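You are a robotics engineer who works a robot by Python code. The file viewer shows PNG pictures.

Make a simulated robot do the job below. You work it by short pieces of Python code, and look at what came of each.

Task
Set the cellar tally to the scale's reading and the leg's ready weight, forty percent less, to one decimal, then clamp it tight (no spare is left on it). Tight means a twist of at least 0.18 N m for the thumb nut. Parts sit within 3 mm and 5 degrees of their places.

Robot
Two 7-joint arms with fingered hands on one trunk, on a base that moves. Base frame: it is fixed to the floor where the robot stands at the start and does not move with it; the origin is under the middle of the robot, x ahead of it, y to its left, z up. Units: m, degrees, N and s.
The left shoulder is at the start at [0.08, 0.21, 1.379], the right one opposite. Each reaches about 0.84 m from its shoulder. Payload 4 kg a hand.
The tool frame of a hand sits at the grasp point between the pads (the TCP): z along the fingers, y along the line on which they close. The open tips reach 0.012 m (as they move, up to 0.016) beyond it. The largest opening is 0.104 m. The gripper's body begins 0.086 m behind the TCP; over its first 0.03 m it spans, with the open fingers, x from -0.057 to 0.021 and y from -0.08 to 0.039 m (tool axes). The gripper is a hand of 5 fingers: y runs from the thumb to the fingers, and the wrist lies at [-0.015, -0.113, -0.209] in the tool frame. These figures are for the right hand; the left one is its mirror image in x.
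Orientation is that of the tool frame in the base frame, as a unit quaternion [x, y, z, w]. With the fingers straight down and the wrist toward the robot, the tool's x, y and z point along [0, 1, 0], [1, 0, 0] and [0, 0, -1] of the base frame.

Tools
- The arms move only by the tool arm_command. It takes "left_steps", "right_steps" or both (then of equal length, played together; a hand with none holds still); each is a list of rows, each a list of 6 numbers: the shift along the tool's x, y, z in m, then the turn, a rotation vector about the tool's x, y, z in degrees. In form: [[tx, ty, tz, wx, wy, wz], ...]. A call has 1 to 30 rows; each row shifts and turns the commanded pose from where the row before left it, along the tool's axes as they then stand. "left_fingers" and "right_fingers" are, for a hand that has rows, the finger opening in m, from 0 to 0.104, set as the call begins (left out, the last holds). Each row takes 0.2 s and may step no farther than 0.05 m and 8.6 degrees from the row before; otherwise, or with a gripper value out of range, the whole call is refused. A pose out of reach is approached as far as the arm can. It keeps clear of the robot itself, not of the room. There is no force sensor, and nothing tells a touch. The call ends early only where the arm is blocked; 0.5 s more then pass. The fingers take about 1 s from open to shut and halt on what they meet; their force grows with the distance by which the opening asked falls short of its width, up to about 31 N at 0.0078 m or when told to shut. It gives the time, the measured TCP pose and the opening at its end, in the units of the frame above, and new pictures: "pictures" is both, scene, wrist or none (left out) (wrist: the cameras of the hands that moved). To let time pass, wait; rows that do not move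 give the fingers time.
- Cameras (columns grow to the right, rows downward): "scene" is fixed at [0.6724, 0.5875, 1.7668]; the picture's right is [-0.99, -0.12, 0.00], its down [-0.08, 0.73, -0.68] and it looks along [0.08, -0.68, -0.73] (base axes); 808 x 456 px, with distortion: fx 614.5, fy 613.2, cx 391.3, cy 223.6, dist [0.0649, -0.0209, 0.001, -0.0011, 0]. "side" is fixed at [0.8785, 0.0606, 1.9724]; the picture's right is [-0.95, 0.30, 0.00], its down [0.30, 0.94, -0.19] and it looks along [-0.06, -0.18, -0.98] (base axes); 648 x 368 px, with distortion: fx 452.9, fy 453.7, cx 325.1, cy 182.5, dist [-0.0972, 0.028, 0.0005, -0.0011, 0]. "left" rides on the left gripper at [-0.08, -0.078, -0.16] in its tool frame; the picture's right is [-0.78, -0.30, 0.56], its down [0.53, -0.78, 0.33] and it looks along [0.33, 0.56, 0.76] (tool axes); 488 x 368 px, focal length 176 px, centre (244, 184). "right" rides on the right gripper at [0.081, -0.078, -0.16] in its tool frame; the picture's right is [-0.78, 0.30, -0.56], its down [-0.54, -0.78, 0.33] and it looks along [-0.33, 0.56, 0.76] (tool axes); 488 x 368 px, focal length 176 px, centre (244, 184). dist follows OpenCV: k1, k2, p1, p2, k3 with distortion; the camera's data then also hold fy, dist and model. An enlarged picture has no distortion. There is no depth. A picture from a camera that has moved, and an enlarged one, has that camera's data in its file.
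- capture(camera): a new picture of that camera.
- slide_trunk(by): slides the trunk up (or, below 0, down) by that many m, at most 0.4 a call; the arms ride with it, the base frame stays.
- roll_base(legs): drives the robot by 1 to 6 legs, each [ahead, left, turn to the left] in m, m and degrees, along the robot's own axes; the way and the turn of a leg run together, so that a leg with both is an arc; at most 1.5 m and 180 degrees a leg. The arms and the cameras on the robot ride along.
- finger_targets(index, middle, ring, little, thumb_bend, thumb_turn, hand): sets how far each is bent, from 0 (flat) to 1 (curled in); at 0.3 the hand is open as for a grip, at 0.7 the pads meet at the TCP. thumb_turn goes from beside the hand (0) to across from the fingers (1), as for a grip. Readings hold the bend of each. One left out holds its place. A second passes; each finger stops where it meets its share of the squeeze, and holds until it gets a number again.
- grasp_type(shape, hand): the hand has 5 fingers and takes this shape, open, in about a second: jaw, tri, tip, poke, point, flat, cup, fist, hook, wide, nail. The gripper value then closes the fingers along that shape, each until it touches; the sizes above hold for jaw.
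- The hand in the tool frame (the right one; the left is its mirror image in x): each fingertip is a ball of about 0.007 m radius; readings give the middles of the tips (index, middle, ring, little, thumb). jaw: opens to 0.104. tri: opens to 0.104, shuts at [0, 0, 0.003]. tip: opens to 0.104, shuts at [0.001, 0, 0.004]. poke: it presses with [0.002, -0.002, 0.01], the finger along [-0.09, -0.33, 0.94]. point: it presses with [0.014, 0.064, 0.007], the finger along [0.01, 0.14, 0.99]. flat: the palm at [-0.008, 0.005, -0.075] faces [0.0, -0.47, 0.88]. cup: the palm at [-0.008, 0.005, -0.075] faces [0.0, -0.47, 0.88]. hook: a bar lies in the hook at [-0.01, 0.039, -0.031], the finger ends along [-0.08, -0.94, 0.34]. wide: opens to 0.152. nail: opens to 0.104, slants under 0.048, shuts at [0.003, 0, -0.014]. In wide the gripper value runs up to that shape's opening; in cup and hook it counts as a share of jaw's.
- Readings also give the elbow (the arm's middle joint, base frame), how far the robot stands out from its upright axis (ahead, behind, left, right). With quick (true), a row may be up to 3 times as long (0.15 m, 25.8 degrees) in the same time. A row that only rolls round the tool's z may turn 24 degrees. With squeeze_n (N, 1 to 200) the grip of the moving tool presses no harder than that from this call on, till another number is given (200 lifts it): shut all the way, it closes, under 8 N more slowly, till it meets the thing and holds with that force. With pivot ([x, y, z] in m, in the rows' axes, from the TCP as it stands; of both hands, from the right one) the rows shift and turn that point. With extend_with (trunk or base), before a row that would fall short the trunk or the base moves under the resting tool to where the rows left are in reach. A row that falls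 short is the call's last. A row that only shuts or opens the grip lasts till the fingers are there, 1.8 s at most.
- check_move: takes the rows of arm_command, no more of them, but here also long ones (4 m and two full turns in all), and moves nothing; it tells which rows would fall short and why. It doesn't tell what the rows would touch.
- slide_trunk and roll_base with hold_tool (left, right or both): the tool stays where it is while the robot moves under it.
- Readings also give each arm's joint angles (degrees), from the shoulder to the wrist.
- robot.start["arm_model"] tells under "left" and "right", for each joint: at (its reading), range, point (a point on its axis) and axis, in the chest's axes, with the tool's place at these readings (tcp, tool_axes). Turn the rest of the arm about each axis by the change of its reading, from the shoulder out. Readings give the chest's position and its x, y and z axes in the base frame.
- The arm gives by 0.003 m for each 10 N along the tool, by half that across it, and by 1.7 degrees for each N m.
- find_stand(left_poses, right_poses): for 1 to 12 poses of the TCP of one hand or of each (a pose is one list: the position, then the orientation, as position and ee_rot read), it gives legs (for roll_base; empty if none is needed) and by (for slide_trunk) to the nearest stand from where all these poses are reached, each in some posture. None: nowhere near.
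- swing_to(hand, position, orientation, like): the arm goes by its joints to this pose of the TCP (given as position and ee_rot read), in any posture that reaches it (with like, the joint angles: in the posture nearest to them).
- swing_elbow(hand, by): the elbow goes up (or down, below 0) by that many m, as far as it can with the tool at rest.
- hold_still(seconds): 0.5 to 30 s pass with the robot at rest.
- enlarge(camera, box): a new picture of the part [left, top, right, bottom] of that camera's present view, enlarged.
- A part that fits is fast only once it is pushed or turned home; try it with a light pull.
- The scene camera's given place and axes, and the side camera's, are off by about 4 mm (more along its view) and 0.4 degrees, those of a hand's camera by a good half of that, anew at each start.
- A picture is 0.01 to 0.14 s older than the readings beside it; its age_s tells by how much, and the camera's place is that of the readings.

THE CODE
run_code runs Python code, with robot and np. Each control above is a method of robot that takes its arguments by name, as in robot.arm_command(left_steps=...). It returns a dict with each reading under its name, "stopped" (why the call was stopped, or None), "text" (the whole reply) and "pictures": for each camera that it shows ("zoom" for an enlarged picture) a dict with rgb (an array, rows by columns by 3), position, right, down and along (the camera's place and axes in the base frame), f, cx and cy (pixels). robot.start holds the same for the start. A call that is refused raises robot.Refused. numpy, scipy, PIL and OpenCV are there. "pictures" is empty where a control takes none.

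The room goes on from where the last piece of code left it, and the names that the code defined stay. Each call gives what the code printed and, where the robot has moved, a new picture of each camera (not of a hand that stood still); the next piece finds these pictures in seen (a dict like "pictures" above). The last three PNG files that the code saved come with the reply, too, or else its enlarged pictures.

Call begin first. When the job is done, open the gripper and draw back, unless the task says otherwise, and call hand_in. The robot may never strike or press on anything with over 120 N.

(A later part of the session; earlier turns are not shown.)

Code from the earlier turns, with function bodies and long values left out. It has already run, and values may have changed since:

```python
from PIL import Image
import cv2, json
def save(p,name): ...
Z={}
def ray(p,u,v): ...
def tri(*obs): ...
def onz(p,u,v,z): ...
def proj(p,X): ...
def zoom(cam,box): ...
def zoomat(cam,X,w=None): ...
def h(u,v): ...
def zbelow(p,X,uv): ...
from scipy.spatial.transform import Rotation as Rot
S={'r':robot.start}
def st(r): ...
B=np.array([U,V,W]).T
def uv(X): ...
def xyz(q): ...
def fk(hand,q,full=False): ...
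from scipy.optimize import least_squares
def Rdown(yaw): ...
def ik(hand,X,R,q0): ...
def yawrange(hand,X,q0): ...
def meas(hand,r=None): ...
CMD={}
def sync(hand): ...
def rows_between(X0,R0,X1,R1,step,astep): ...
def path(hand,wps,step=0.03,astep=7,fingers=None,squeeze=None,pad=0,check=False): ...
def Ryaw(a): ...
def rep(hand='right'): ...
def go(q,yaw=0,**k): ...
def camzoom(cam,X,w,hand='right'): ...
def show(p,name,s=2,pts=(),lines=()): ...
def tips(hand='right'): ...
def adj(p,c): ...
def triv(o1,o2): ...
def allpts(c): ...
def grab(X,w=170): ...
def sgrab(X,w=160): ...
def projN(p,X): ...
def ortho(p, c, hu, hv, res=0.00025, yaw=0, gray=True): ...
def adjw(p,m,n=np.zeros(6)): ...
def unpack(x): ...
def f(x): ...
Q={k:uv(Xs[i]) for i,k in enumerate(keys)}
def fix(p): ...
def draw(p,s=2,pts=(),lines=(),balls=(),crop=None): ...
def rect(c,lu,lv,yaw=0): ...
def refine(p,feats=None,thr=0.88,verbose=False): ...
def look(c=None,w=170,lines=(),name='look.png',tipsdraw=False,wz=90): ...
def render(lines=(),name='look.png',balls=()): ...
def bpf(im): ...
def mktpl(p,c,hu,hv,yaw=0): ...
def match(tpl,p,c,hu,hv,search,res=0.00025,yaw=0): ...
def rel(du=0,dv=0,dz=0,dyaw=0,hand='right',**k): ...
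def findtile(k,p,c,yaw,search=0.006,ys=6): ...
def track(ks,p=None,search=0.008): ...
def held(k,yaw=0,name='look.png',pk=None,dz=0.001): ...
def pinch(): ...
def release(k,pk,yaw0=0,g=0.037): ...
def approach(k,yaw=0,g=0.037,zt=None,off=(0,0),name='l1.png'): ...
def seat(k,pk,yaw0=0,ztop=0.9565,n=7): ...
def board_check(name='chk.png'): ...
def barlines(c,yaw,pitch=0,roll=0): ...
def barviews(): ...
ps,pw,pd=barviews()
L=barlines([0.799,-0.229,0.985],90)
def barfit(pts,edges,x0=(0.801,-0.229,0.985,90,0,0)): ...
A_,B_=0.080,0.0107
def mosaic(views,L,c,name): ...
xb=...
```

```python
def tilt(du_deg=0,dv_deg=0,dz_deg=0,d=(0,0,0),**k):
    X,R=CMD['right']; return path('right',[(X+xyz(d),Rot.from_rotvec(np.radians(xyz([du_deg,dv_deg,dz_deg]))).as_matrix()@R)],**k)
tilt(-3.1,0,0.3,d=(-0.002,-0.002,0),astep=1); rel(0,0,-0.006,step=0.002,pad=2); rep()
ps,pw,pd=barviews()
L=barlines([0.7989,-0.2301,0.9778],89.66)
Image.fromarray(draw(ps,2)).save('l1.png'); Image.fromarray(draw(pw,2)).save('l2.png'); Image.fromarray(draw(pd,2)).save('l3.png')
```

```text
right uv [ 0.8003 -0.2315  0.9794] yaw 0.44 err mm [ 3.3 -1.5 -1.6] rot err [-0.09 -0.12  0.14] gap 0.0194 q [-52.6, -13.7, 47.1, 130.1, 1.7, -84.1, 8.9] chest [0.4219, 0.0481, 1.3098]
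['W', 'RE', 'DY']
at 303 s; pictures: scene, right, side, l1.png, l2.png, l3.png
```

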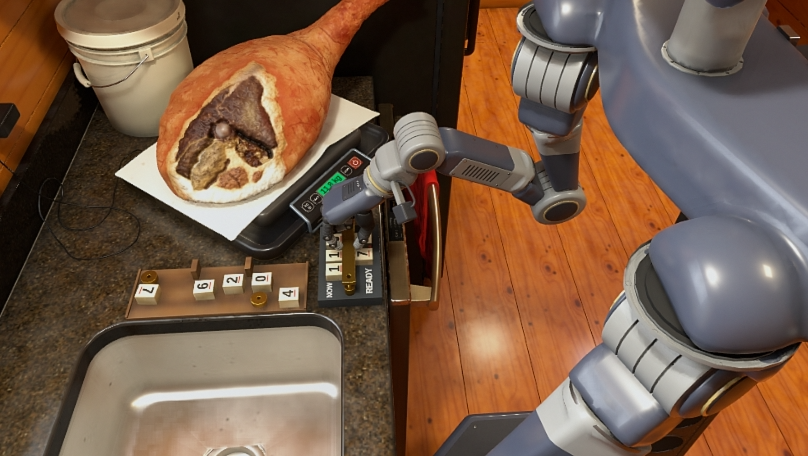

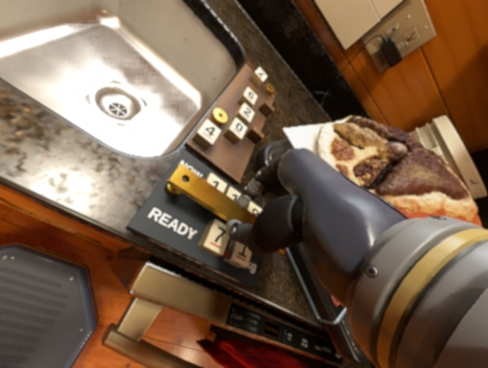

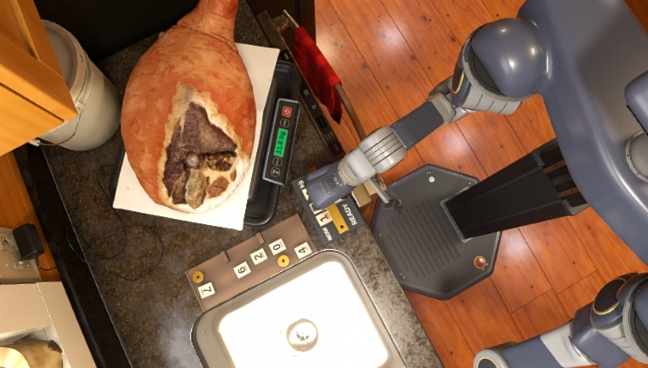

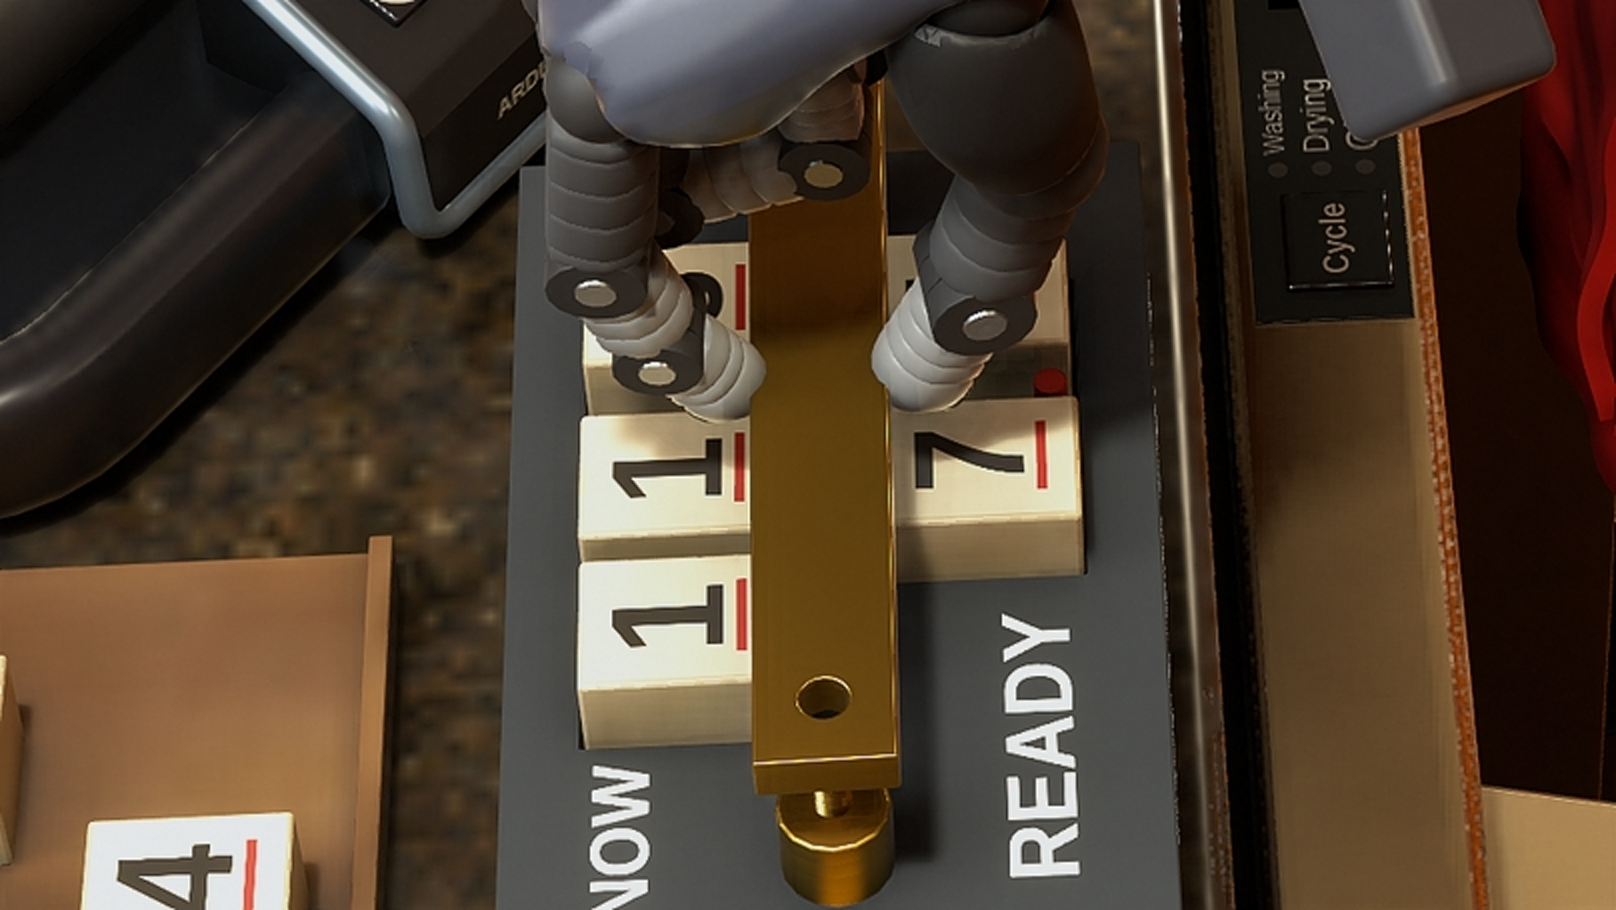

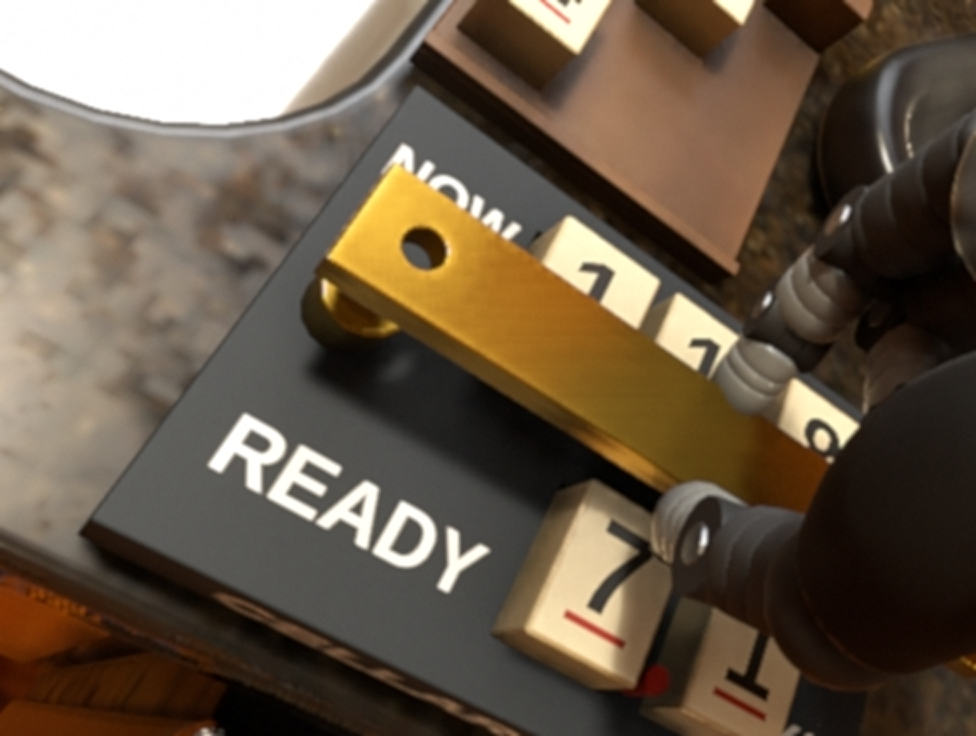

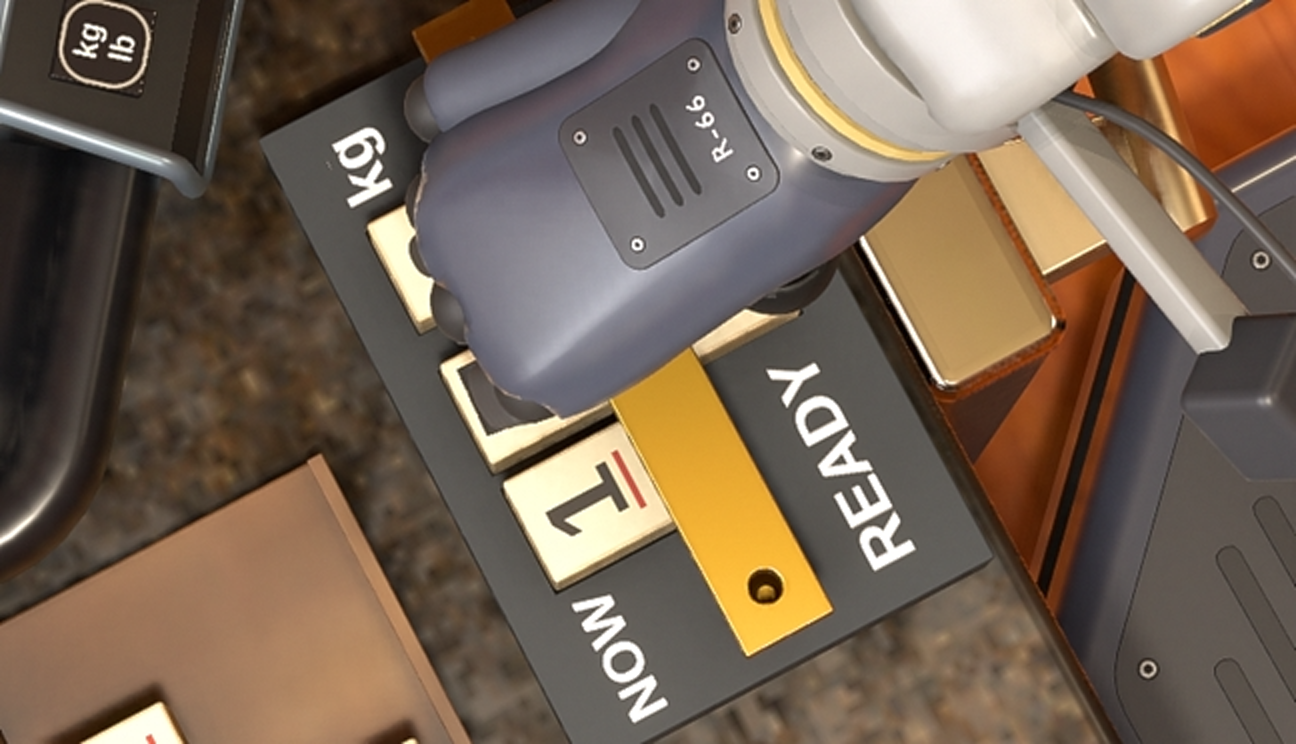

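```python
xb=barfit([(ps,(A_,-B_,0),(752,761)),(ps,(A_,B_,0),(896,755)),(ps,(0.068,0,0),(824,697)),(ps,(A_,-B_,-0.007),(755,795)),(ps,(A_,B_,-0.007),(900,788)),
 (pw,(A_,-B_,0),(395,164)),(pw,(A_,B_,0),(326,258)),(pw,(0.068,0,0),(424,248)),(pd,(A_,-B_,0),(747,656)),(pd,(A_,B_,0),(833,610)),(pd,(0.068,0,0),(765,586)),(pd,(-A_,-B_,0),(413,32))],
 [(ps,(A_,-B_,0),(-A_,-B_,0),(749,220)),(ps,(A_,B_,0),(-A_,B_,0),(882,160)),(pw,(A_,-B_,0),(-A_,-B_,0),(829,461)),(pw,(A_,-B_,0),(-A_,-B_,0),(700,374)),(pd,(A_,B_,0),(-A_,B_,0),(692,348)),(pd,(A_,B_,0),(-A_,B_,0),(514,15))])
mosaic((ps,pw,pd),barlines(xb[:3],*xb[3:]),xb[:3],'l1.png')
```

```text
bar [ 0.7993 -0.2313  0.9781 89.9398 -0.419   0.0778] res [ 0.8  1.4  0.1  0.9 -0.   0.4  0.7 -1.2 -0.9 -1.2 -0.5 -2.  -0.4 -0.9  0.2  0.4  0.1 -0.4 -0.3 -0.1 -0.5 -0.8 -0.3 -1.1  0.9 -0.1  0.7 -0.4 -0.4
 -1.2]
hole L - stud [-0.  -1.3  4.8] hole R - stud [ 0.6 -1.   3.7]
at 303 s; pictures: l1.png
```

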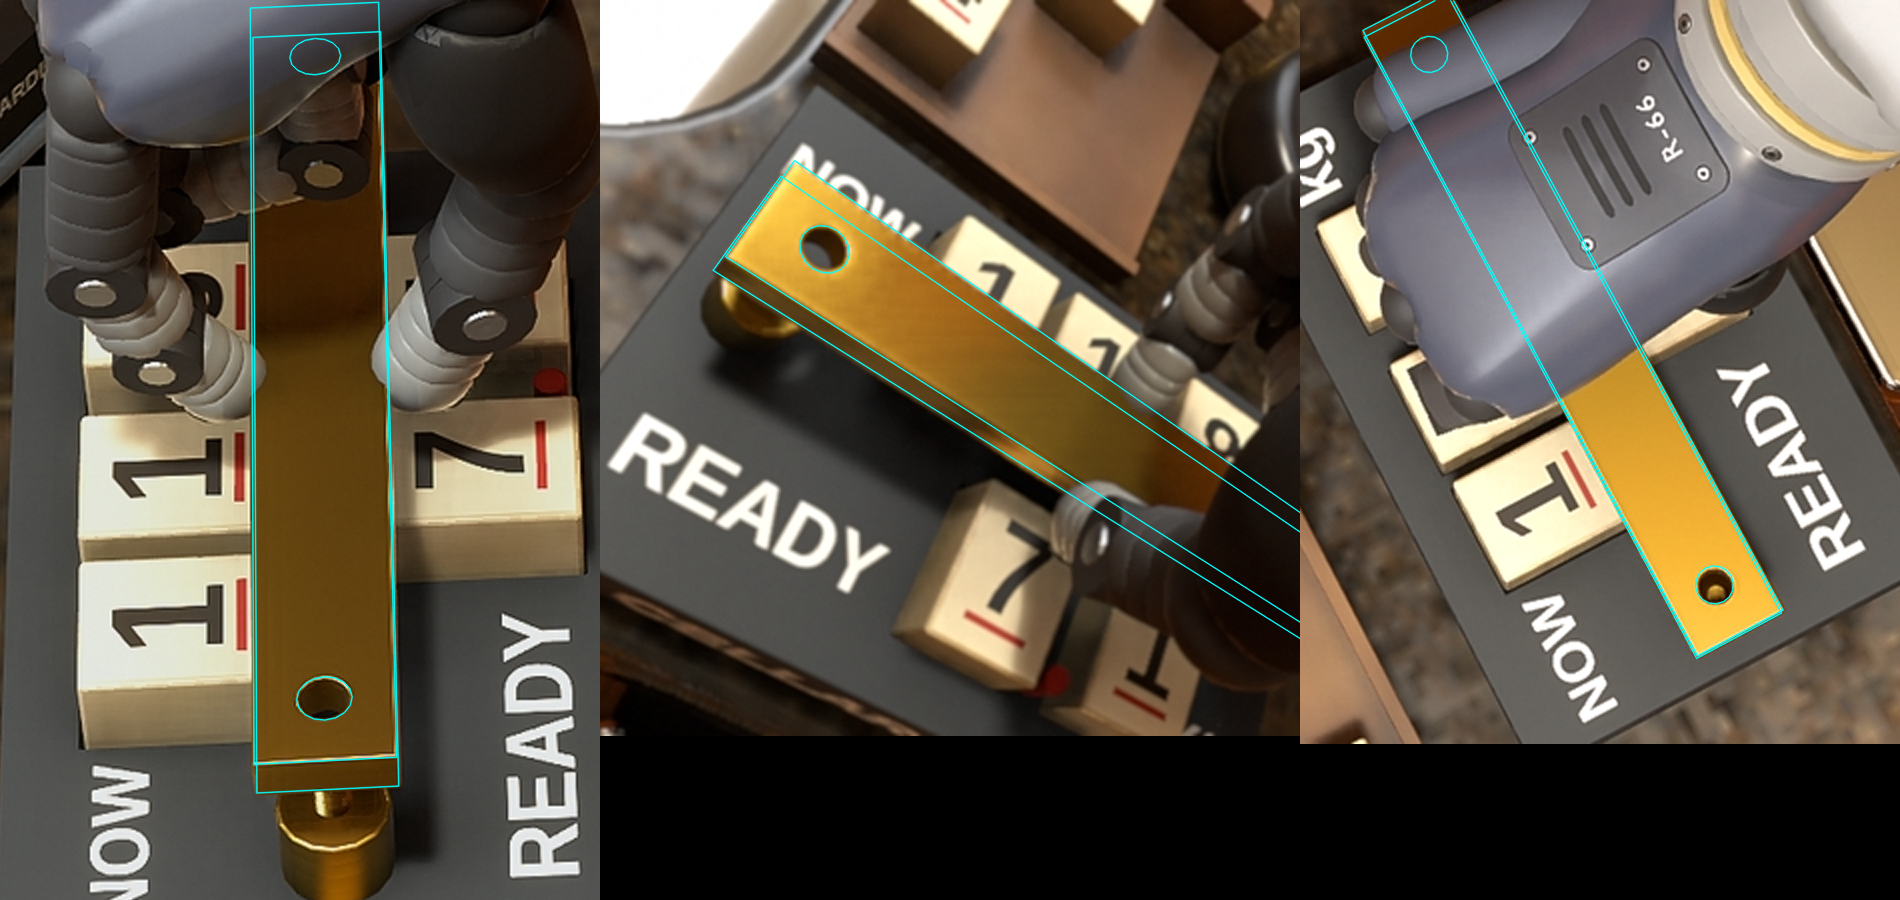

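```python
rel(-0.0002,0.0008,-0.001,-0.2,pad=2); rel(0,0,-0.007,step=0.0015,pad=2); rep()
ps,pw,pd=barviews()
mosaic((ps,pw,pd),barlines([0.7989,-0.2301,0.970],89.66),None,'l1.png')
```

```text
right uv [ 0.7982 -0.2312  0.9709] yaw 0.44 err mm [ 1.4 -2.  -2.1] rot err [-0.09 -0.12  0.34] gap 0.0195 q [-52.4, -15.7, 45.3, 129.3, 1.6, -81.8, 11.0] chest [0.4219, 0.0481, 1.3098]
['NO', 'W', 'RE', 'DY']
at 306 s; pictures: scene, right, side, l1.png
```

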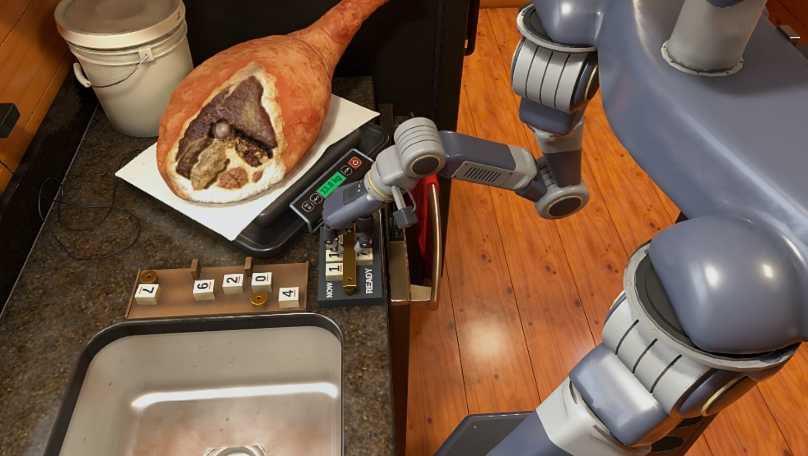

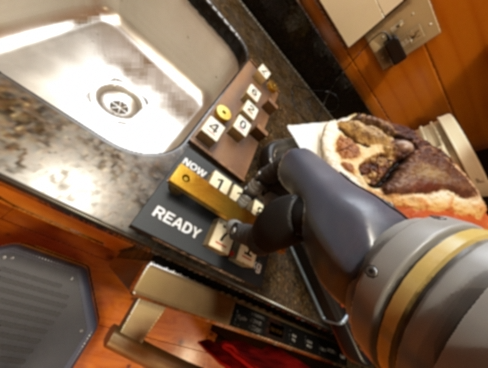

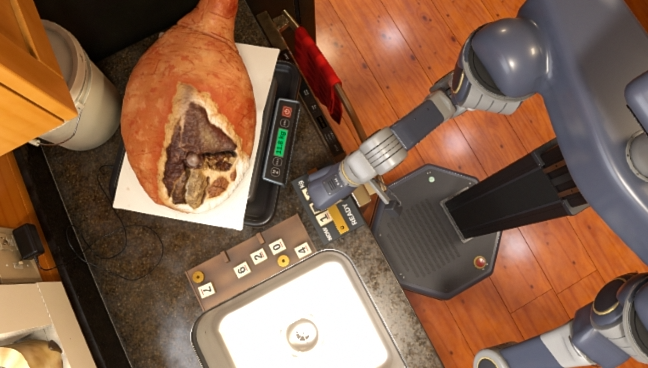

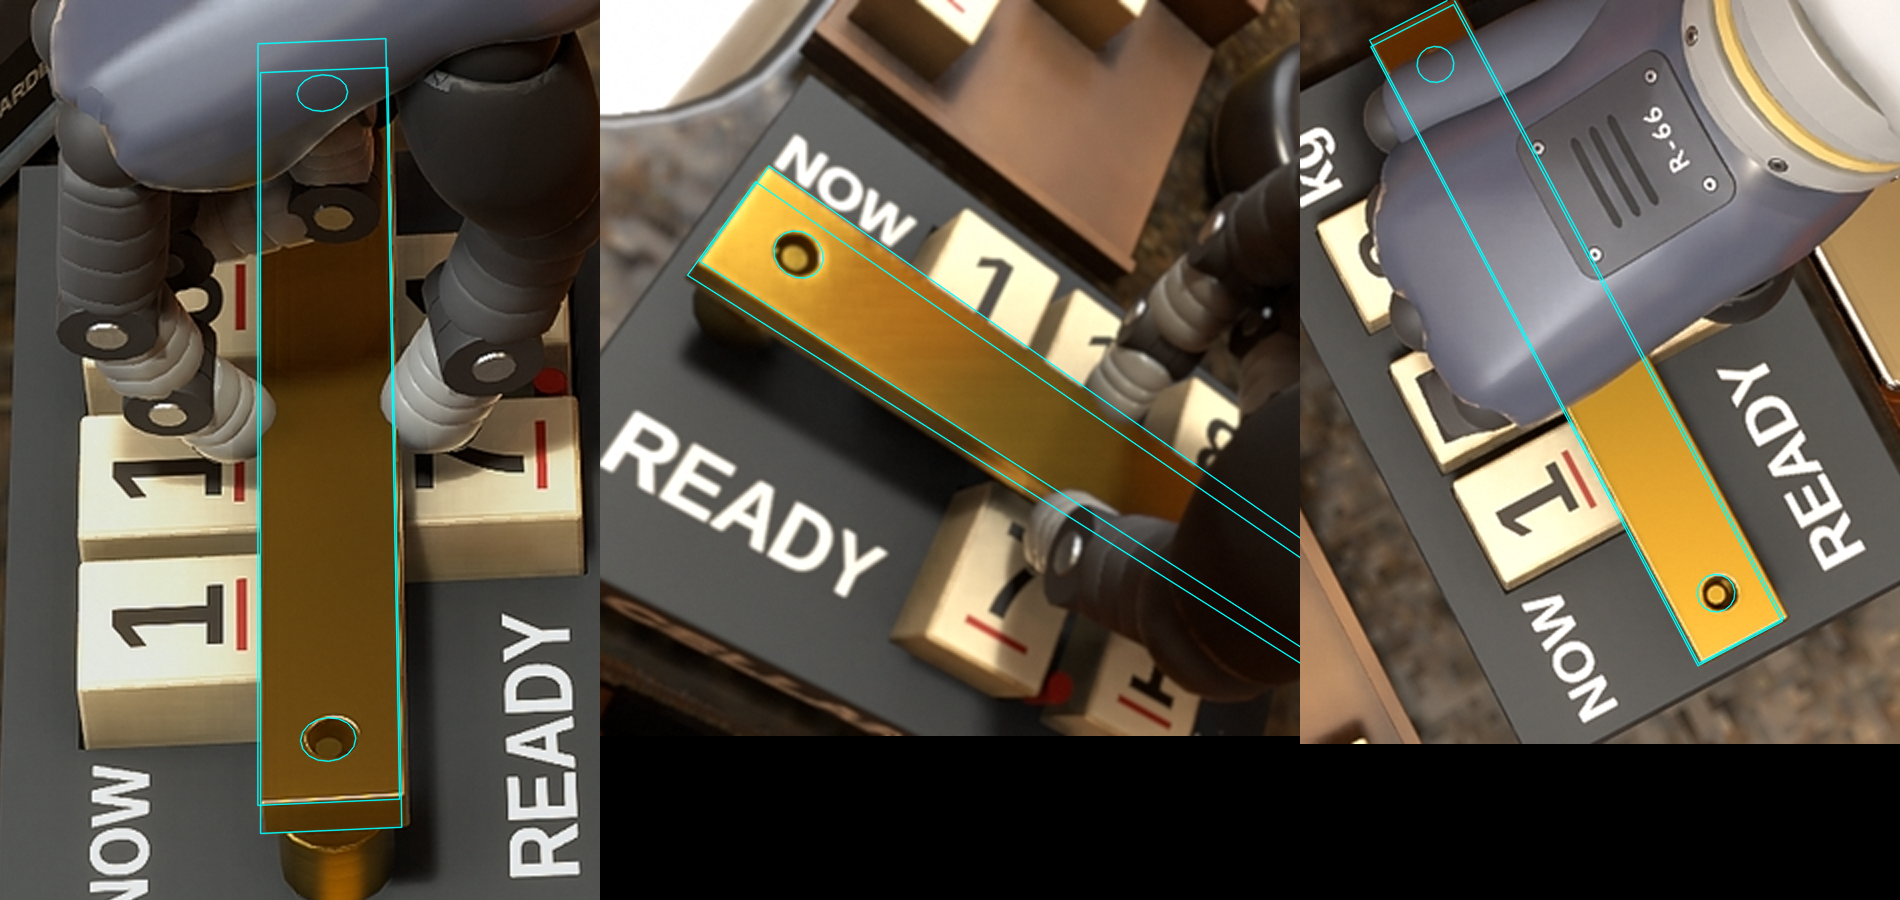

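```python
rel(0.0002,0,-0.0047,step=0.0015,pad=2); rep(); rel(fingers=0.026,pad=4); rel(0,0,0.012,step=0.004); rel(0,0,0.03,step=0.015)
go([0.9494,-0.16,1.0],0,fingers=0.032,pad=1)
ps,pd=board_check()
pw,n=refine(grab([0.86,-0.18,0.95],200))
Image.fromarray(np.hstack([draw(ps,2,lines=barlines([0.7989,-0.2301,0.9605],89.66))[:,400:1300]])).save('l1.png')
```

```text
right uv [ 0.8    -0.2307  0.9669] yaw 0.44 err mm [ 3.  -1.5 -1.4] rot err [-0.09 -0.12  0.34] gap 0.0195 q [-52.3, -16.1, 44.9, 128.5, 1.4, -80.7, 11.5] chest [0.4219, 0.048, 1.3098]
1a [ 0.8196 -0.2009  0.9535] 0.0 -6.0 0.93 0.17
1b [ 0.8221 -0.2241  0.9616] 0.2 -3.3 0.96 0.2
8 [ 0.8235 -0.2686  0.9536] 180.0 180.0 0.99 0.92
7near [ 0.7743 -0.231   0.9538] 89.5 90.9 0.97 0.43
1c [ 0.7749 -0.2675  0.9536] 0.5 0.5 0.98 0.94
NO None 0; RE None 0; kg1 [-0.1 -0.   0. ] 0.95; kg2 [-0.1 -0.   0. ] 0.95;
at 312 s; pictures: scene, right, side, chk.png, l1.png
```

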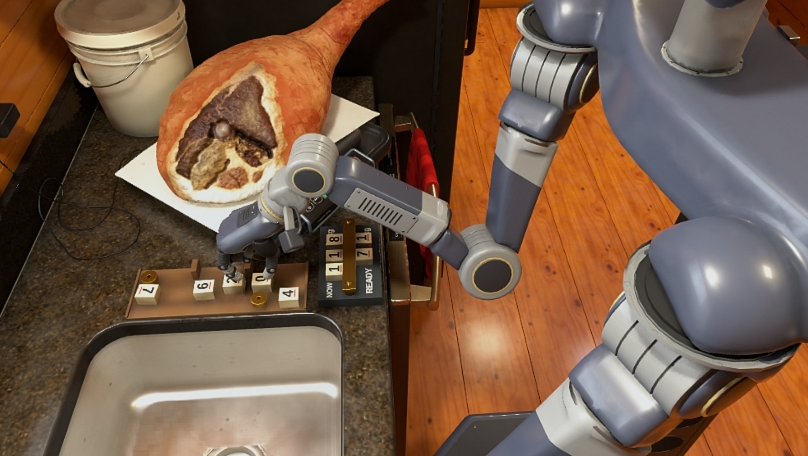

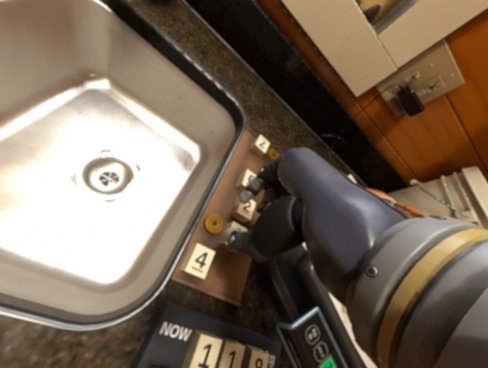

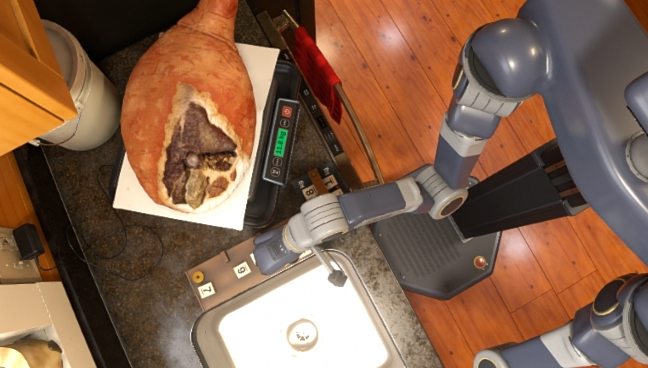

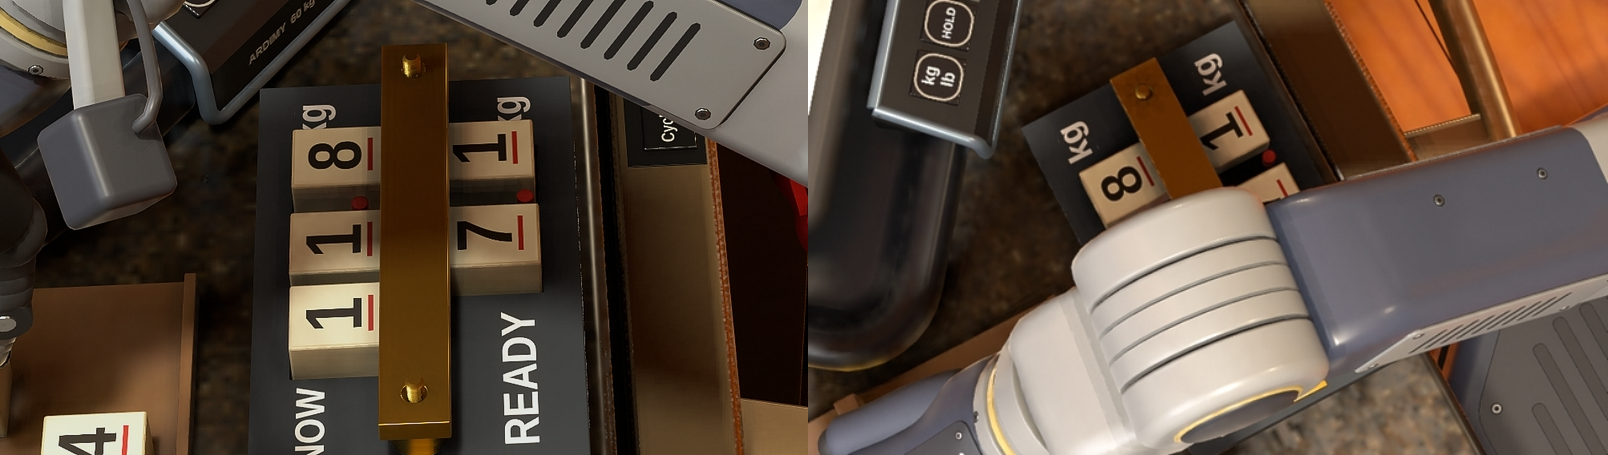

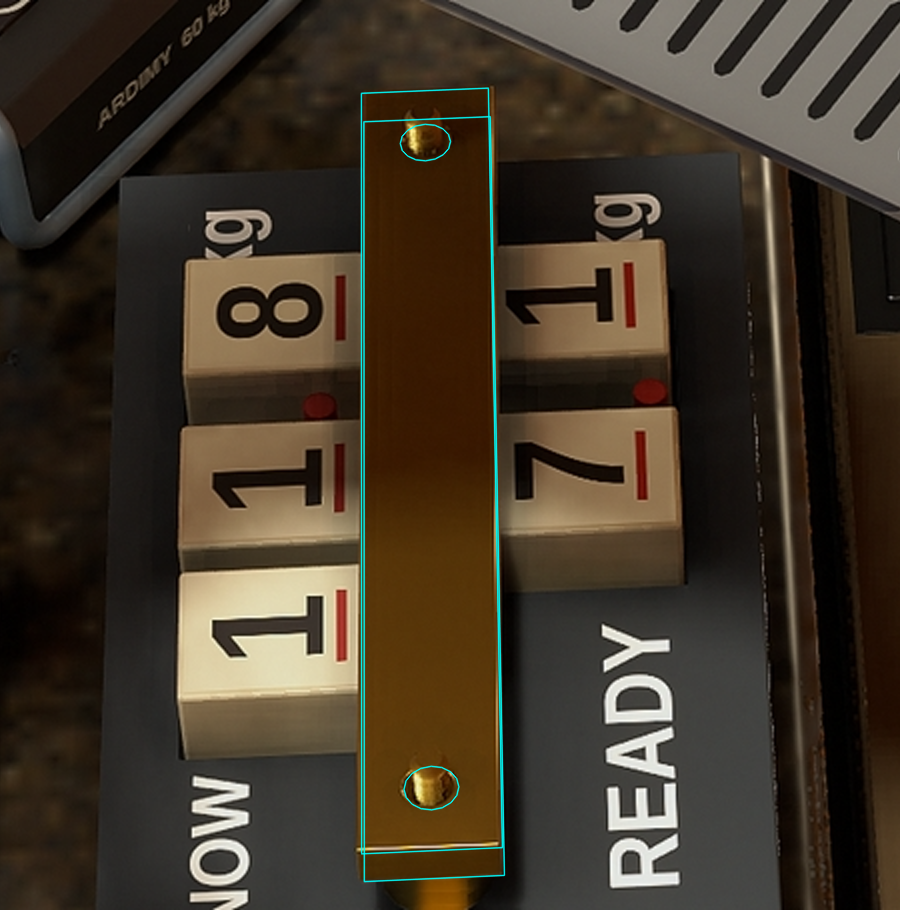

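```python
def nutlines(c,ph=0,t=0.0125,r=0.0137):
    c=np.array(c); A=np.radians(ph+np.arange(13)*30)
    return [[xyz(c+[r*np.cos(a),r*np.sin(a),-z]) for a in A] for z in (0,t)]+[[xyz(c+[0.0036*np.cos(a),0.0036*np.sin(a),0]) for a in A]]
def nutphase(p,c,rs=np.arange(0.0115,0.0155,0.0001)):
    A=np.radians(np.arange(0,360,2.)); Xs=(np.array(c)+np.stack([rs[None]*np.cos(A)[:,None],rs[None]*np.sin(A)[:,None],0*A[:,None]+0*rs[None]],-1))@B.T
    m=projN(p,Xs).astype(np.float32); im=cv2.remap(p['rgb'],m[...,0],m[...,1],cv2.INTER_CUBIC).astype(float); return im
ims=[]
for k in ['nutnear','nutfar']:
    for p in [Z['sd_tf'],Z['sc_tf']]:
        im=ortho(p,Q[k],0.02,0.02,res=0.0001,gray=False); cv2.circle(im,(200,200),137,(0,255,255),1); cv2.circle(im,(200,200),2,(0,255,255),1); ims.append(im)
Image.fromarray(np.hstack(ims)).save('nuts.png')
ps=fix(sgrab(Q['nutnear'],135)); pw,n=refine(grab(Q['nutnear'],85))
Image.fromarray(np.hstack([draw(ps,2,lines=nutlines(Q['nutnear']),crop=(xyz(Q['nutnear']),700,736)),draw(pw,2,lines=nutlines(Q['nutnear']))])).save('l1.png')
```

```text
at 312 s; pictures: nuts.png, l1.png
```

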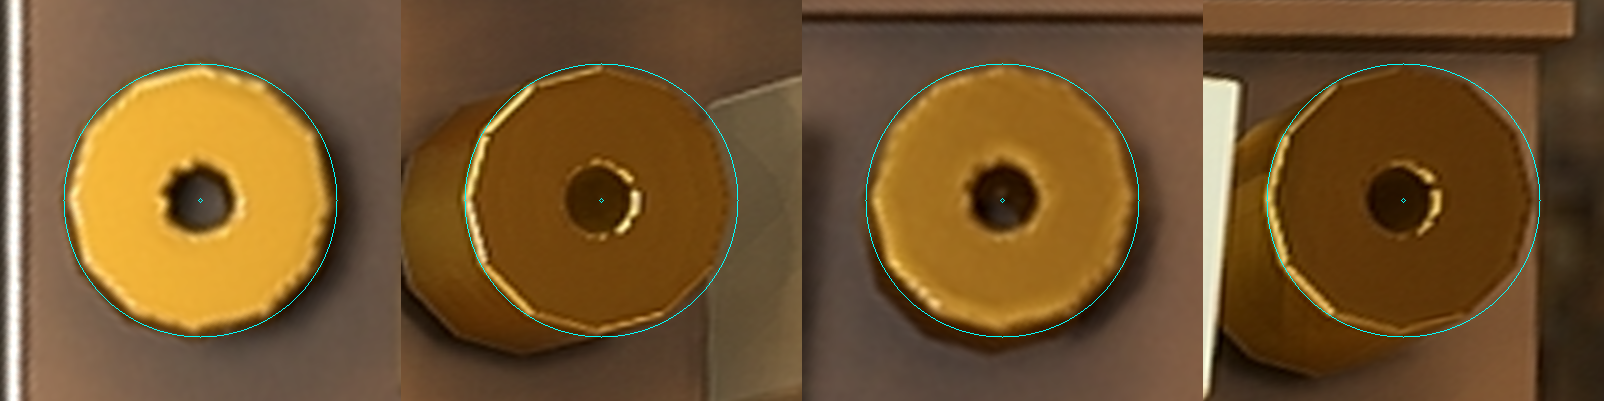

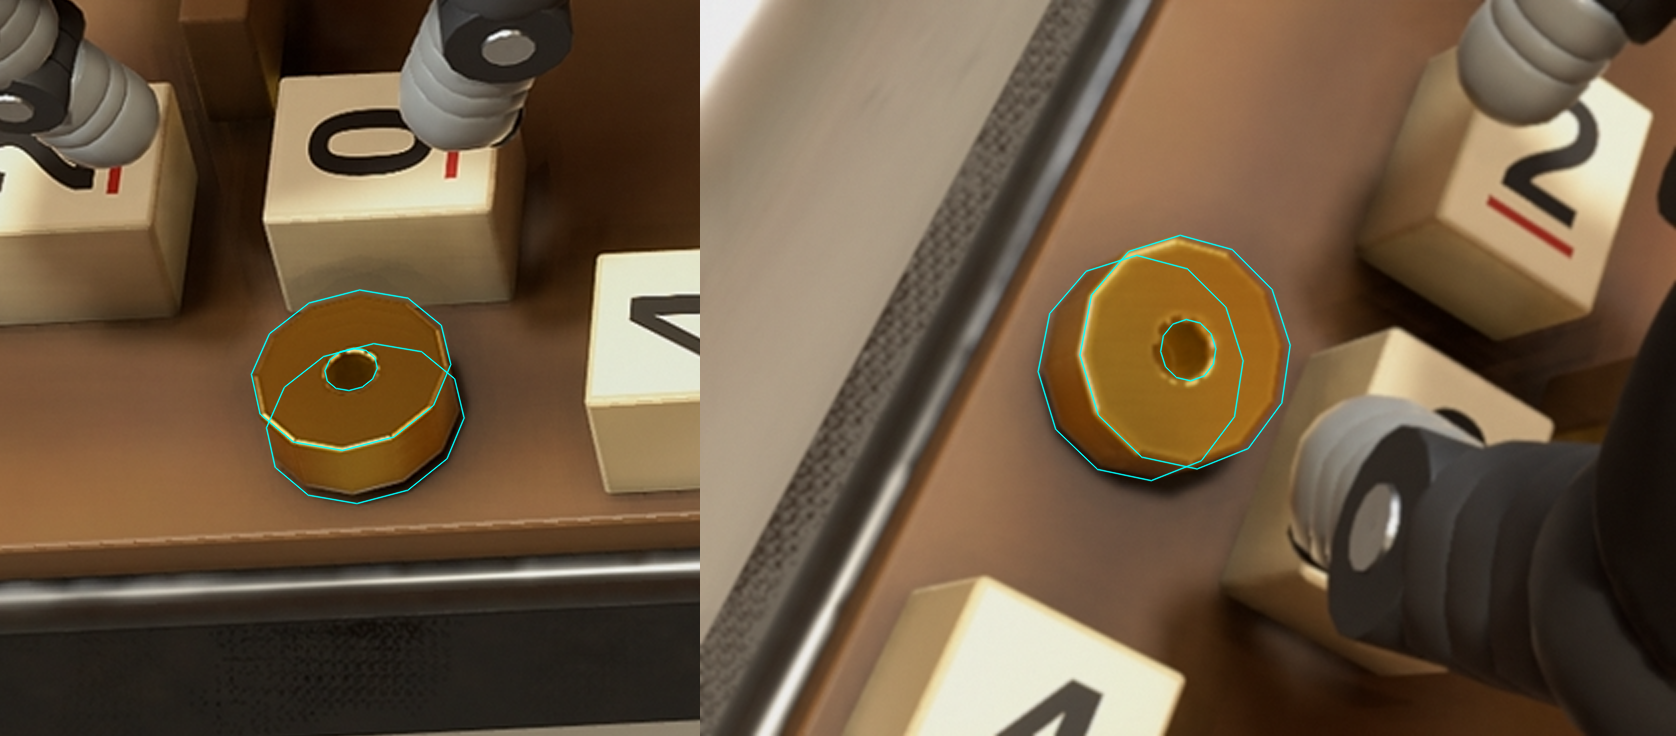

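```python
def nuttpl(p,c):
    return mktpl(p,c,0.0155,0.0155)
cN=Q['nutnear'].copy(); e=np.array([np.cos(np.radians(-15)),np.sin(np.radians(-15)),0])
go(cN+0.0015*e+[0,0,0.035],-15,fingers=0.030,pad=2); go(cN+0.0015*e+[0,0,0.02],-15,step=0.005,pad=2)
ps,pz,q=look(tipsdraw=True,c=cN+[0,0,0.004],name='l1.png'); Xv=uv(q['tool'][0])
```

```text
tool by vision [ 0.9533 -0.1587  0.9542] cmd [ 0.9508 -0.1604  0.9579] read [ 0.9528 -0.1589  0.9543] ['4']
tips [ 0.9747 -0.1634  0.9502] [ 0.9318 -0.1524  0.9514] gap 0.0279
at 315 s; pictures: scene, right, side, l1.png
```

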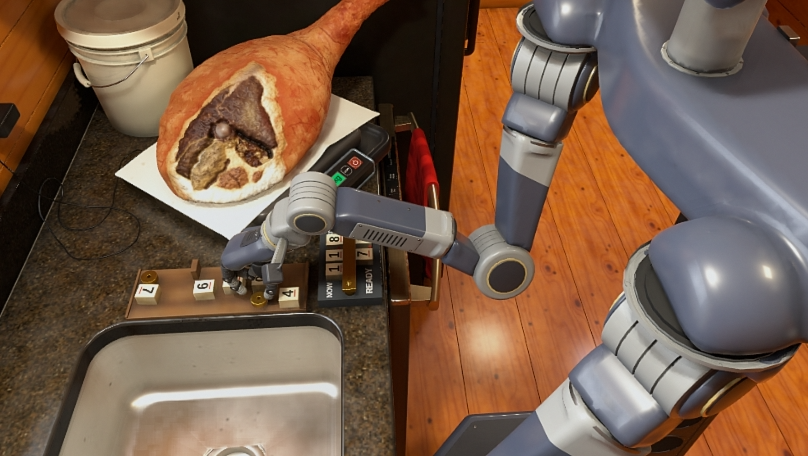

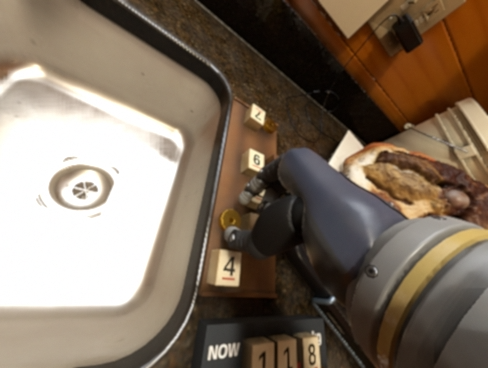

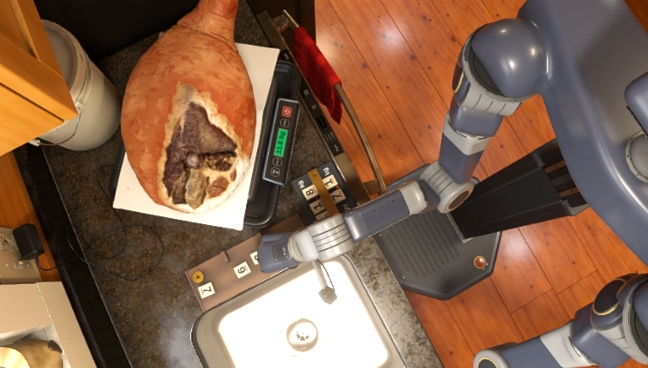

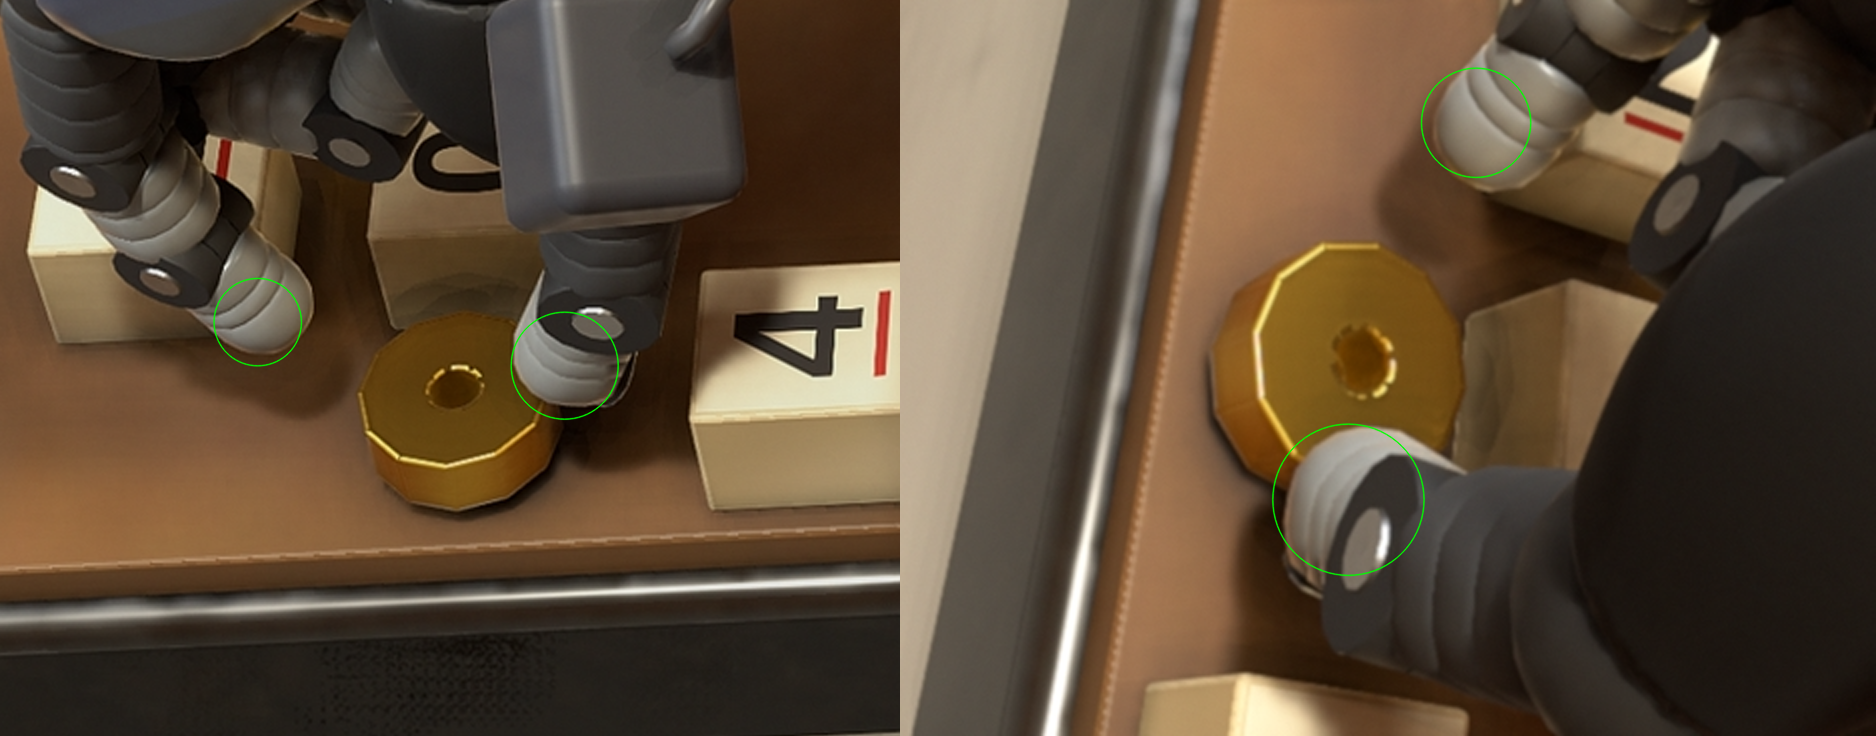

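```python
rel(-0.0022,-0.0004,0,pad=1); rel(0,0,-0.0115,step=0.003,pad=1); rel(*(0.005*e+[0,0,-0.002]),step=0.002); rel(*(0.004*e+[0,0,-0.0025]),step=0.002); rel(*(-0.001*e),pad=2); rep()
ps,pz,q=look(tipsdraw=True,c=cN+0.007*e,name='l1.png')
```

```text
right uv [ 0.9597 -0.1634  0.9399] yaw -15.14 err mm [ 3.4 -0.6 -2. ] rot err [-0.03  0.25 -0.14] gap 0.0282 q [-49.4, 25.3, 46.7, 92.5, -28.3, -73.5, 14.3] chest [0.4221, 0.0497, 1.3093]
tool by vision [ 0.96   -0.163   0.9398] cmd [ 0.9563 -0.1628  0.9419] read [ 0.9597 -0.1634  0.9399] ['4']
tips [ 0.9814 -0.1677  0.9357] [ 0.9385 -0.1567  0.937 ] gap 0.0282
at 319 s; pictures: scene, right, side, l1.png
```

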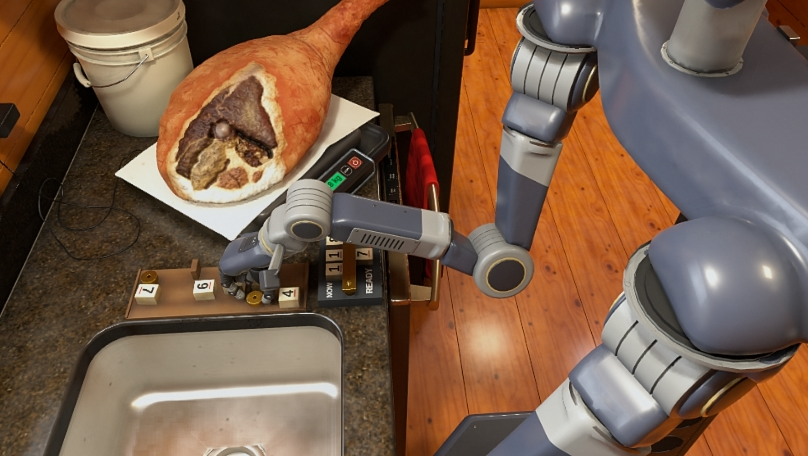

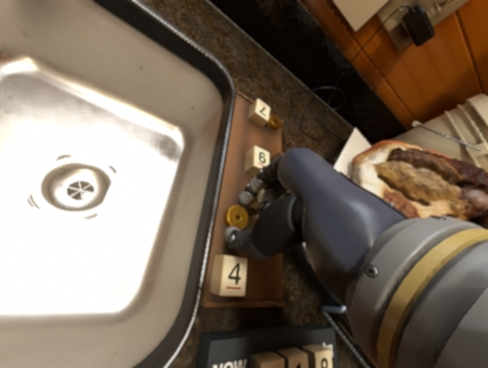

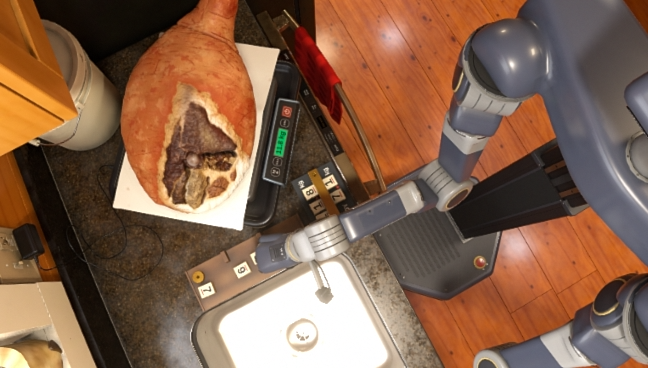

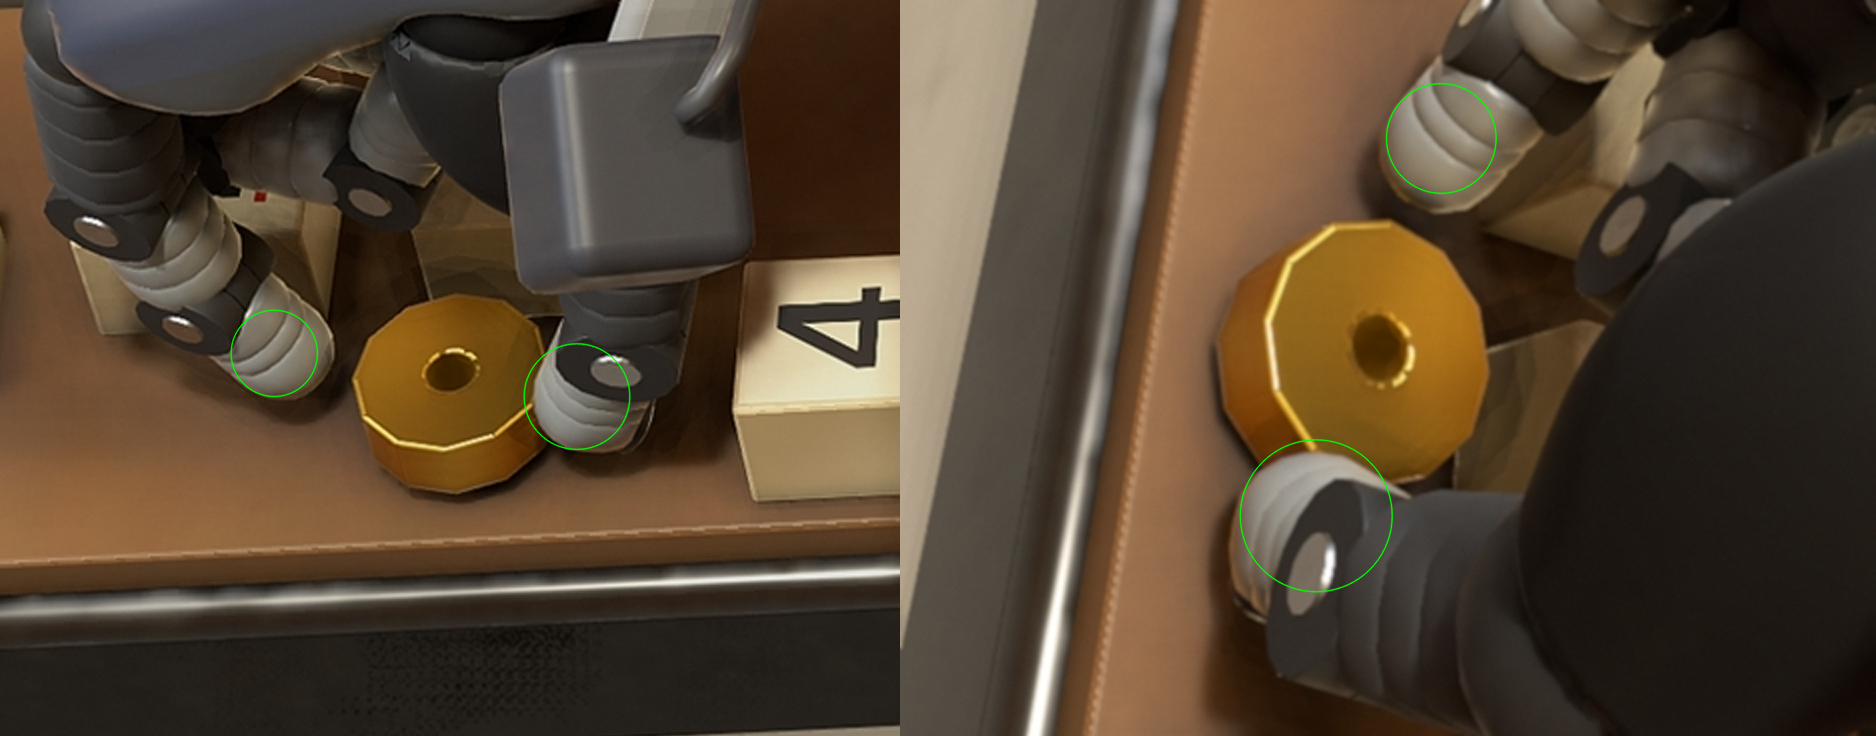

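```python
rel(-0.001,0.0005,-0.0018,1.0,pad=2); rep(); rel(fingers=0.0,squeeze=10,pad=5); rep()
rel(0,0,0.015,step=0.004); rel(0,0,0.05,step=0.015)
SR=np.array([0.7985,-0.2981]); SL=np.array([0.7993,-0.1619])
go([0.85,-0.2,1.005],0,step=0.02); go([SR[0]-0.002,SR[1]+0.001,1.005],0,step=0.02); go([SR[0]-0.002,SR[1]+0.001,0.992],0,step=0.005,pad=2); rep()
ps,pz,q=look(c=[SR[0],SR[1],0.982],name='l1.png')
```

```text
right uv [ 0.9569 -0.162   0.9374] yaw -14.09 err mm [ 1.6  0.3 -2.7] rot err [-0.12  0.19 -0.09] gap 0.0282 q [-49.4, 24.6, 46.7, 92.7, -27.3, -73.3, 13.4] chest [0.422, 0.0496, 1.3093]
right uv [ 0.9571 -0.1618  0.9373] yaw -14.09 err mm [ 1.7  0.5 -2.8] rot err [ 0.03  0.16 -0.09] gap 0.0204 q [-49.4, 24.7, 46.7, 92.7, -27.3, -73.3, 13.4] chest [0.4221, 0.0497, 1.3093]
right uv [ 0.7999 -0.2972  0.9901] yaw -0.06 err mm [ 3.4 -0.1 -1.9] rot err [-0.13  0.34 -0.06] gap 0.0205 q [-40.6, -7.1, 60.2, 128.5, 16.0, -88.8, -12.0] chest [0.4223, 0.0486, 1.3097]
tool by vision [ 0.7997 -0.2967  0.9903] cmd [ 0.7965 -0.2971  0.992 ] read [ 0.7999 -0.2972  0.9901] ['kg2', '7near', '1b', '8', 'kg1', '1c']
tips [ 0.8156 -0.2962  0.9864] [ 0.7809 -0.2976  0.9875] gap 0.0205
at 329 s; pictures: scene, right, side, l1.png
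```

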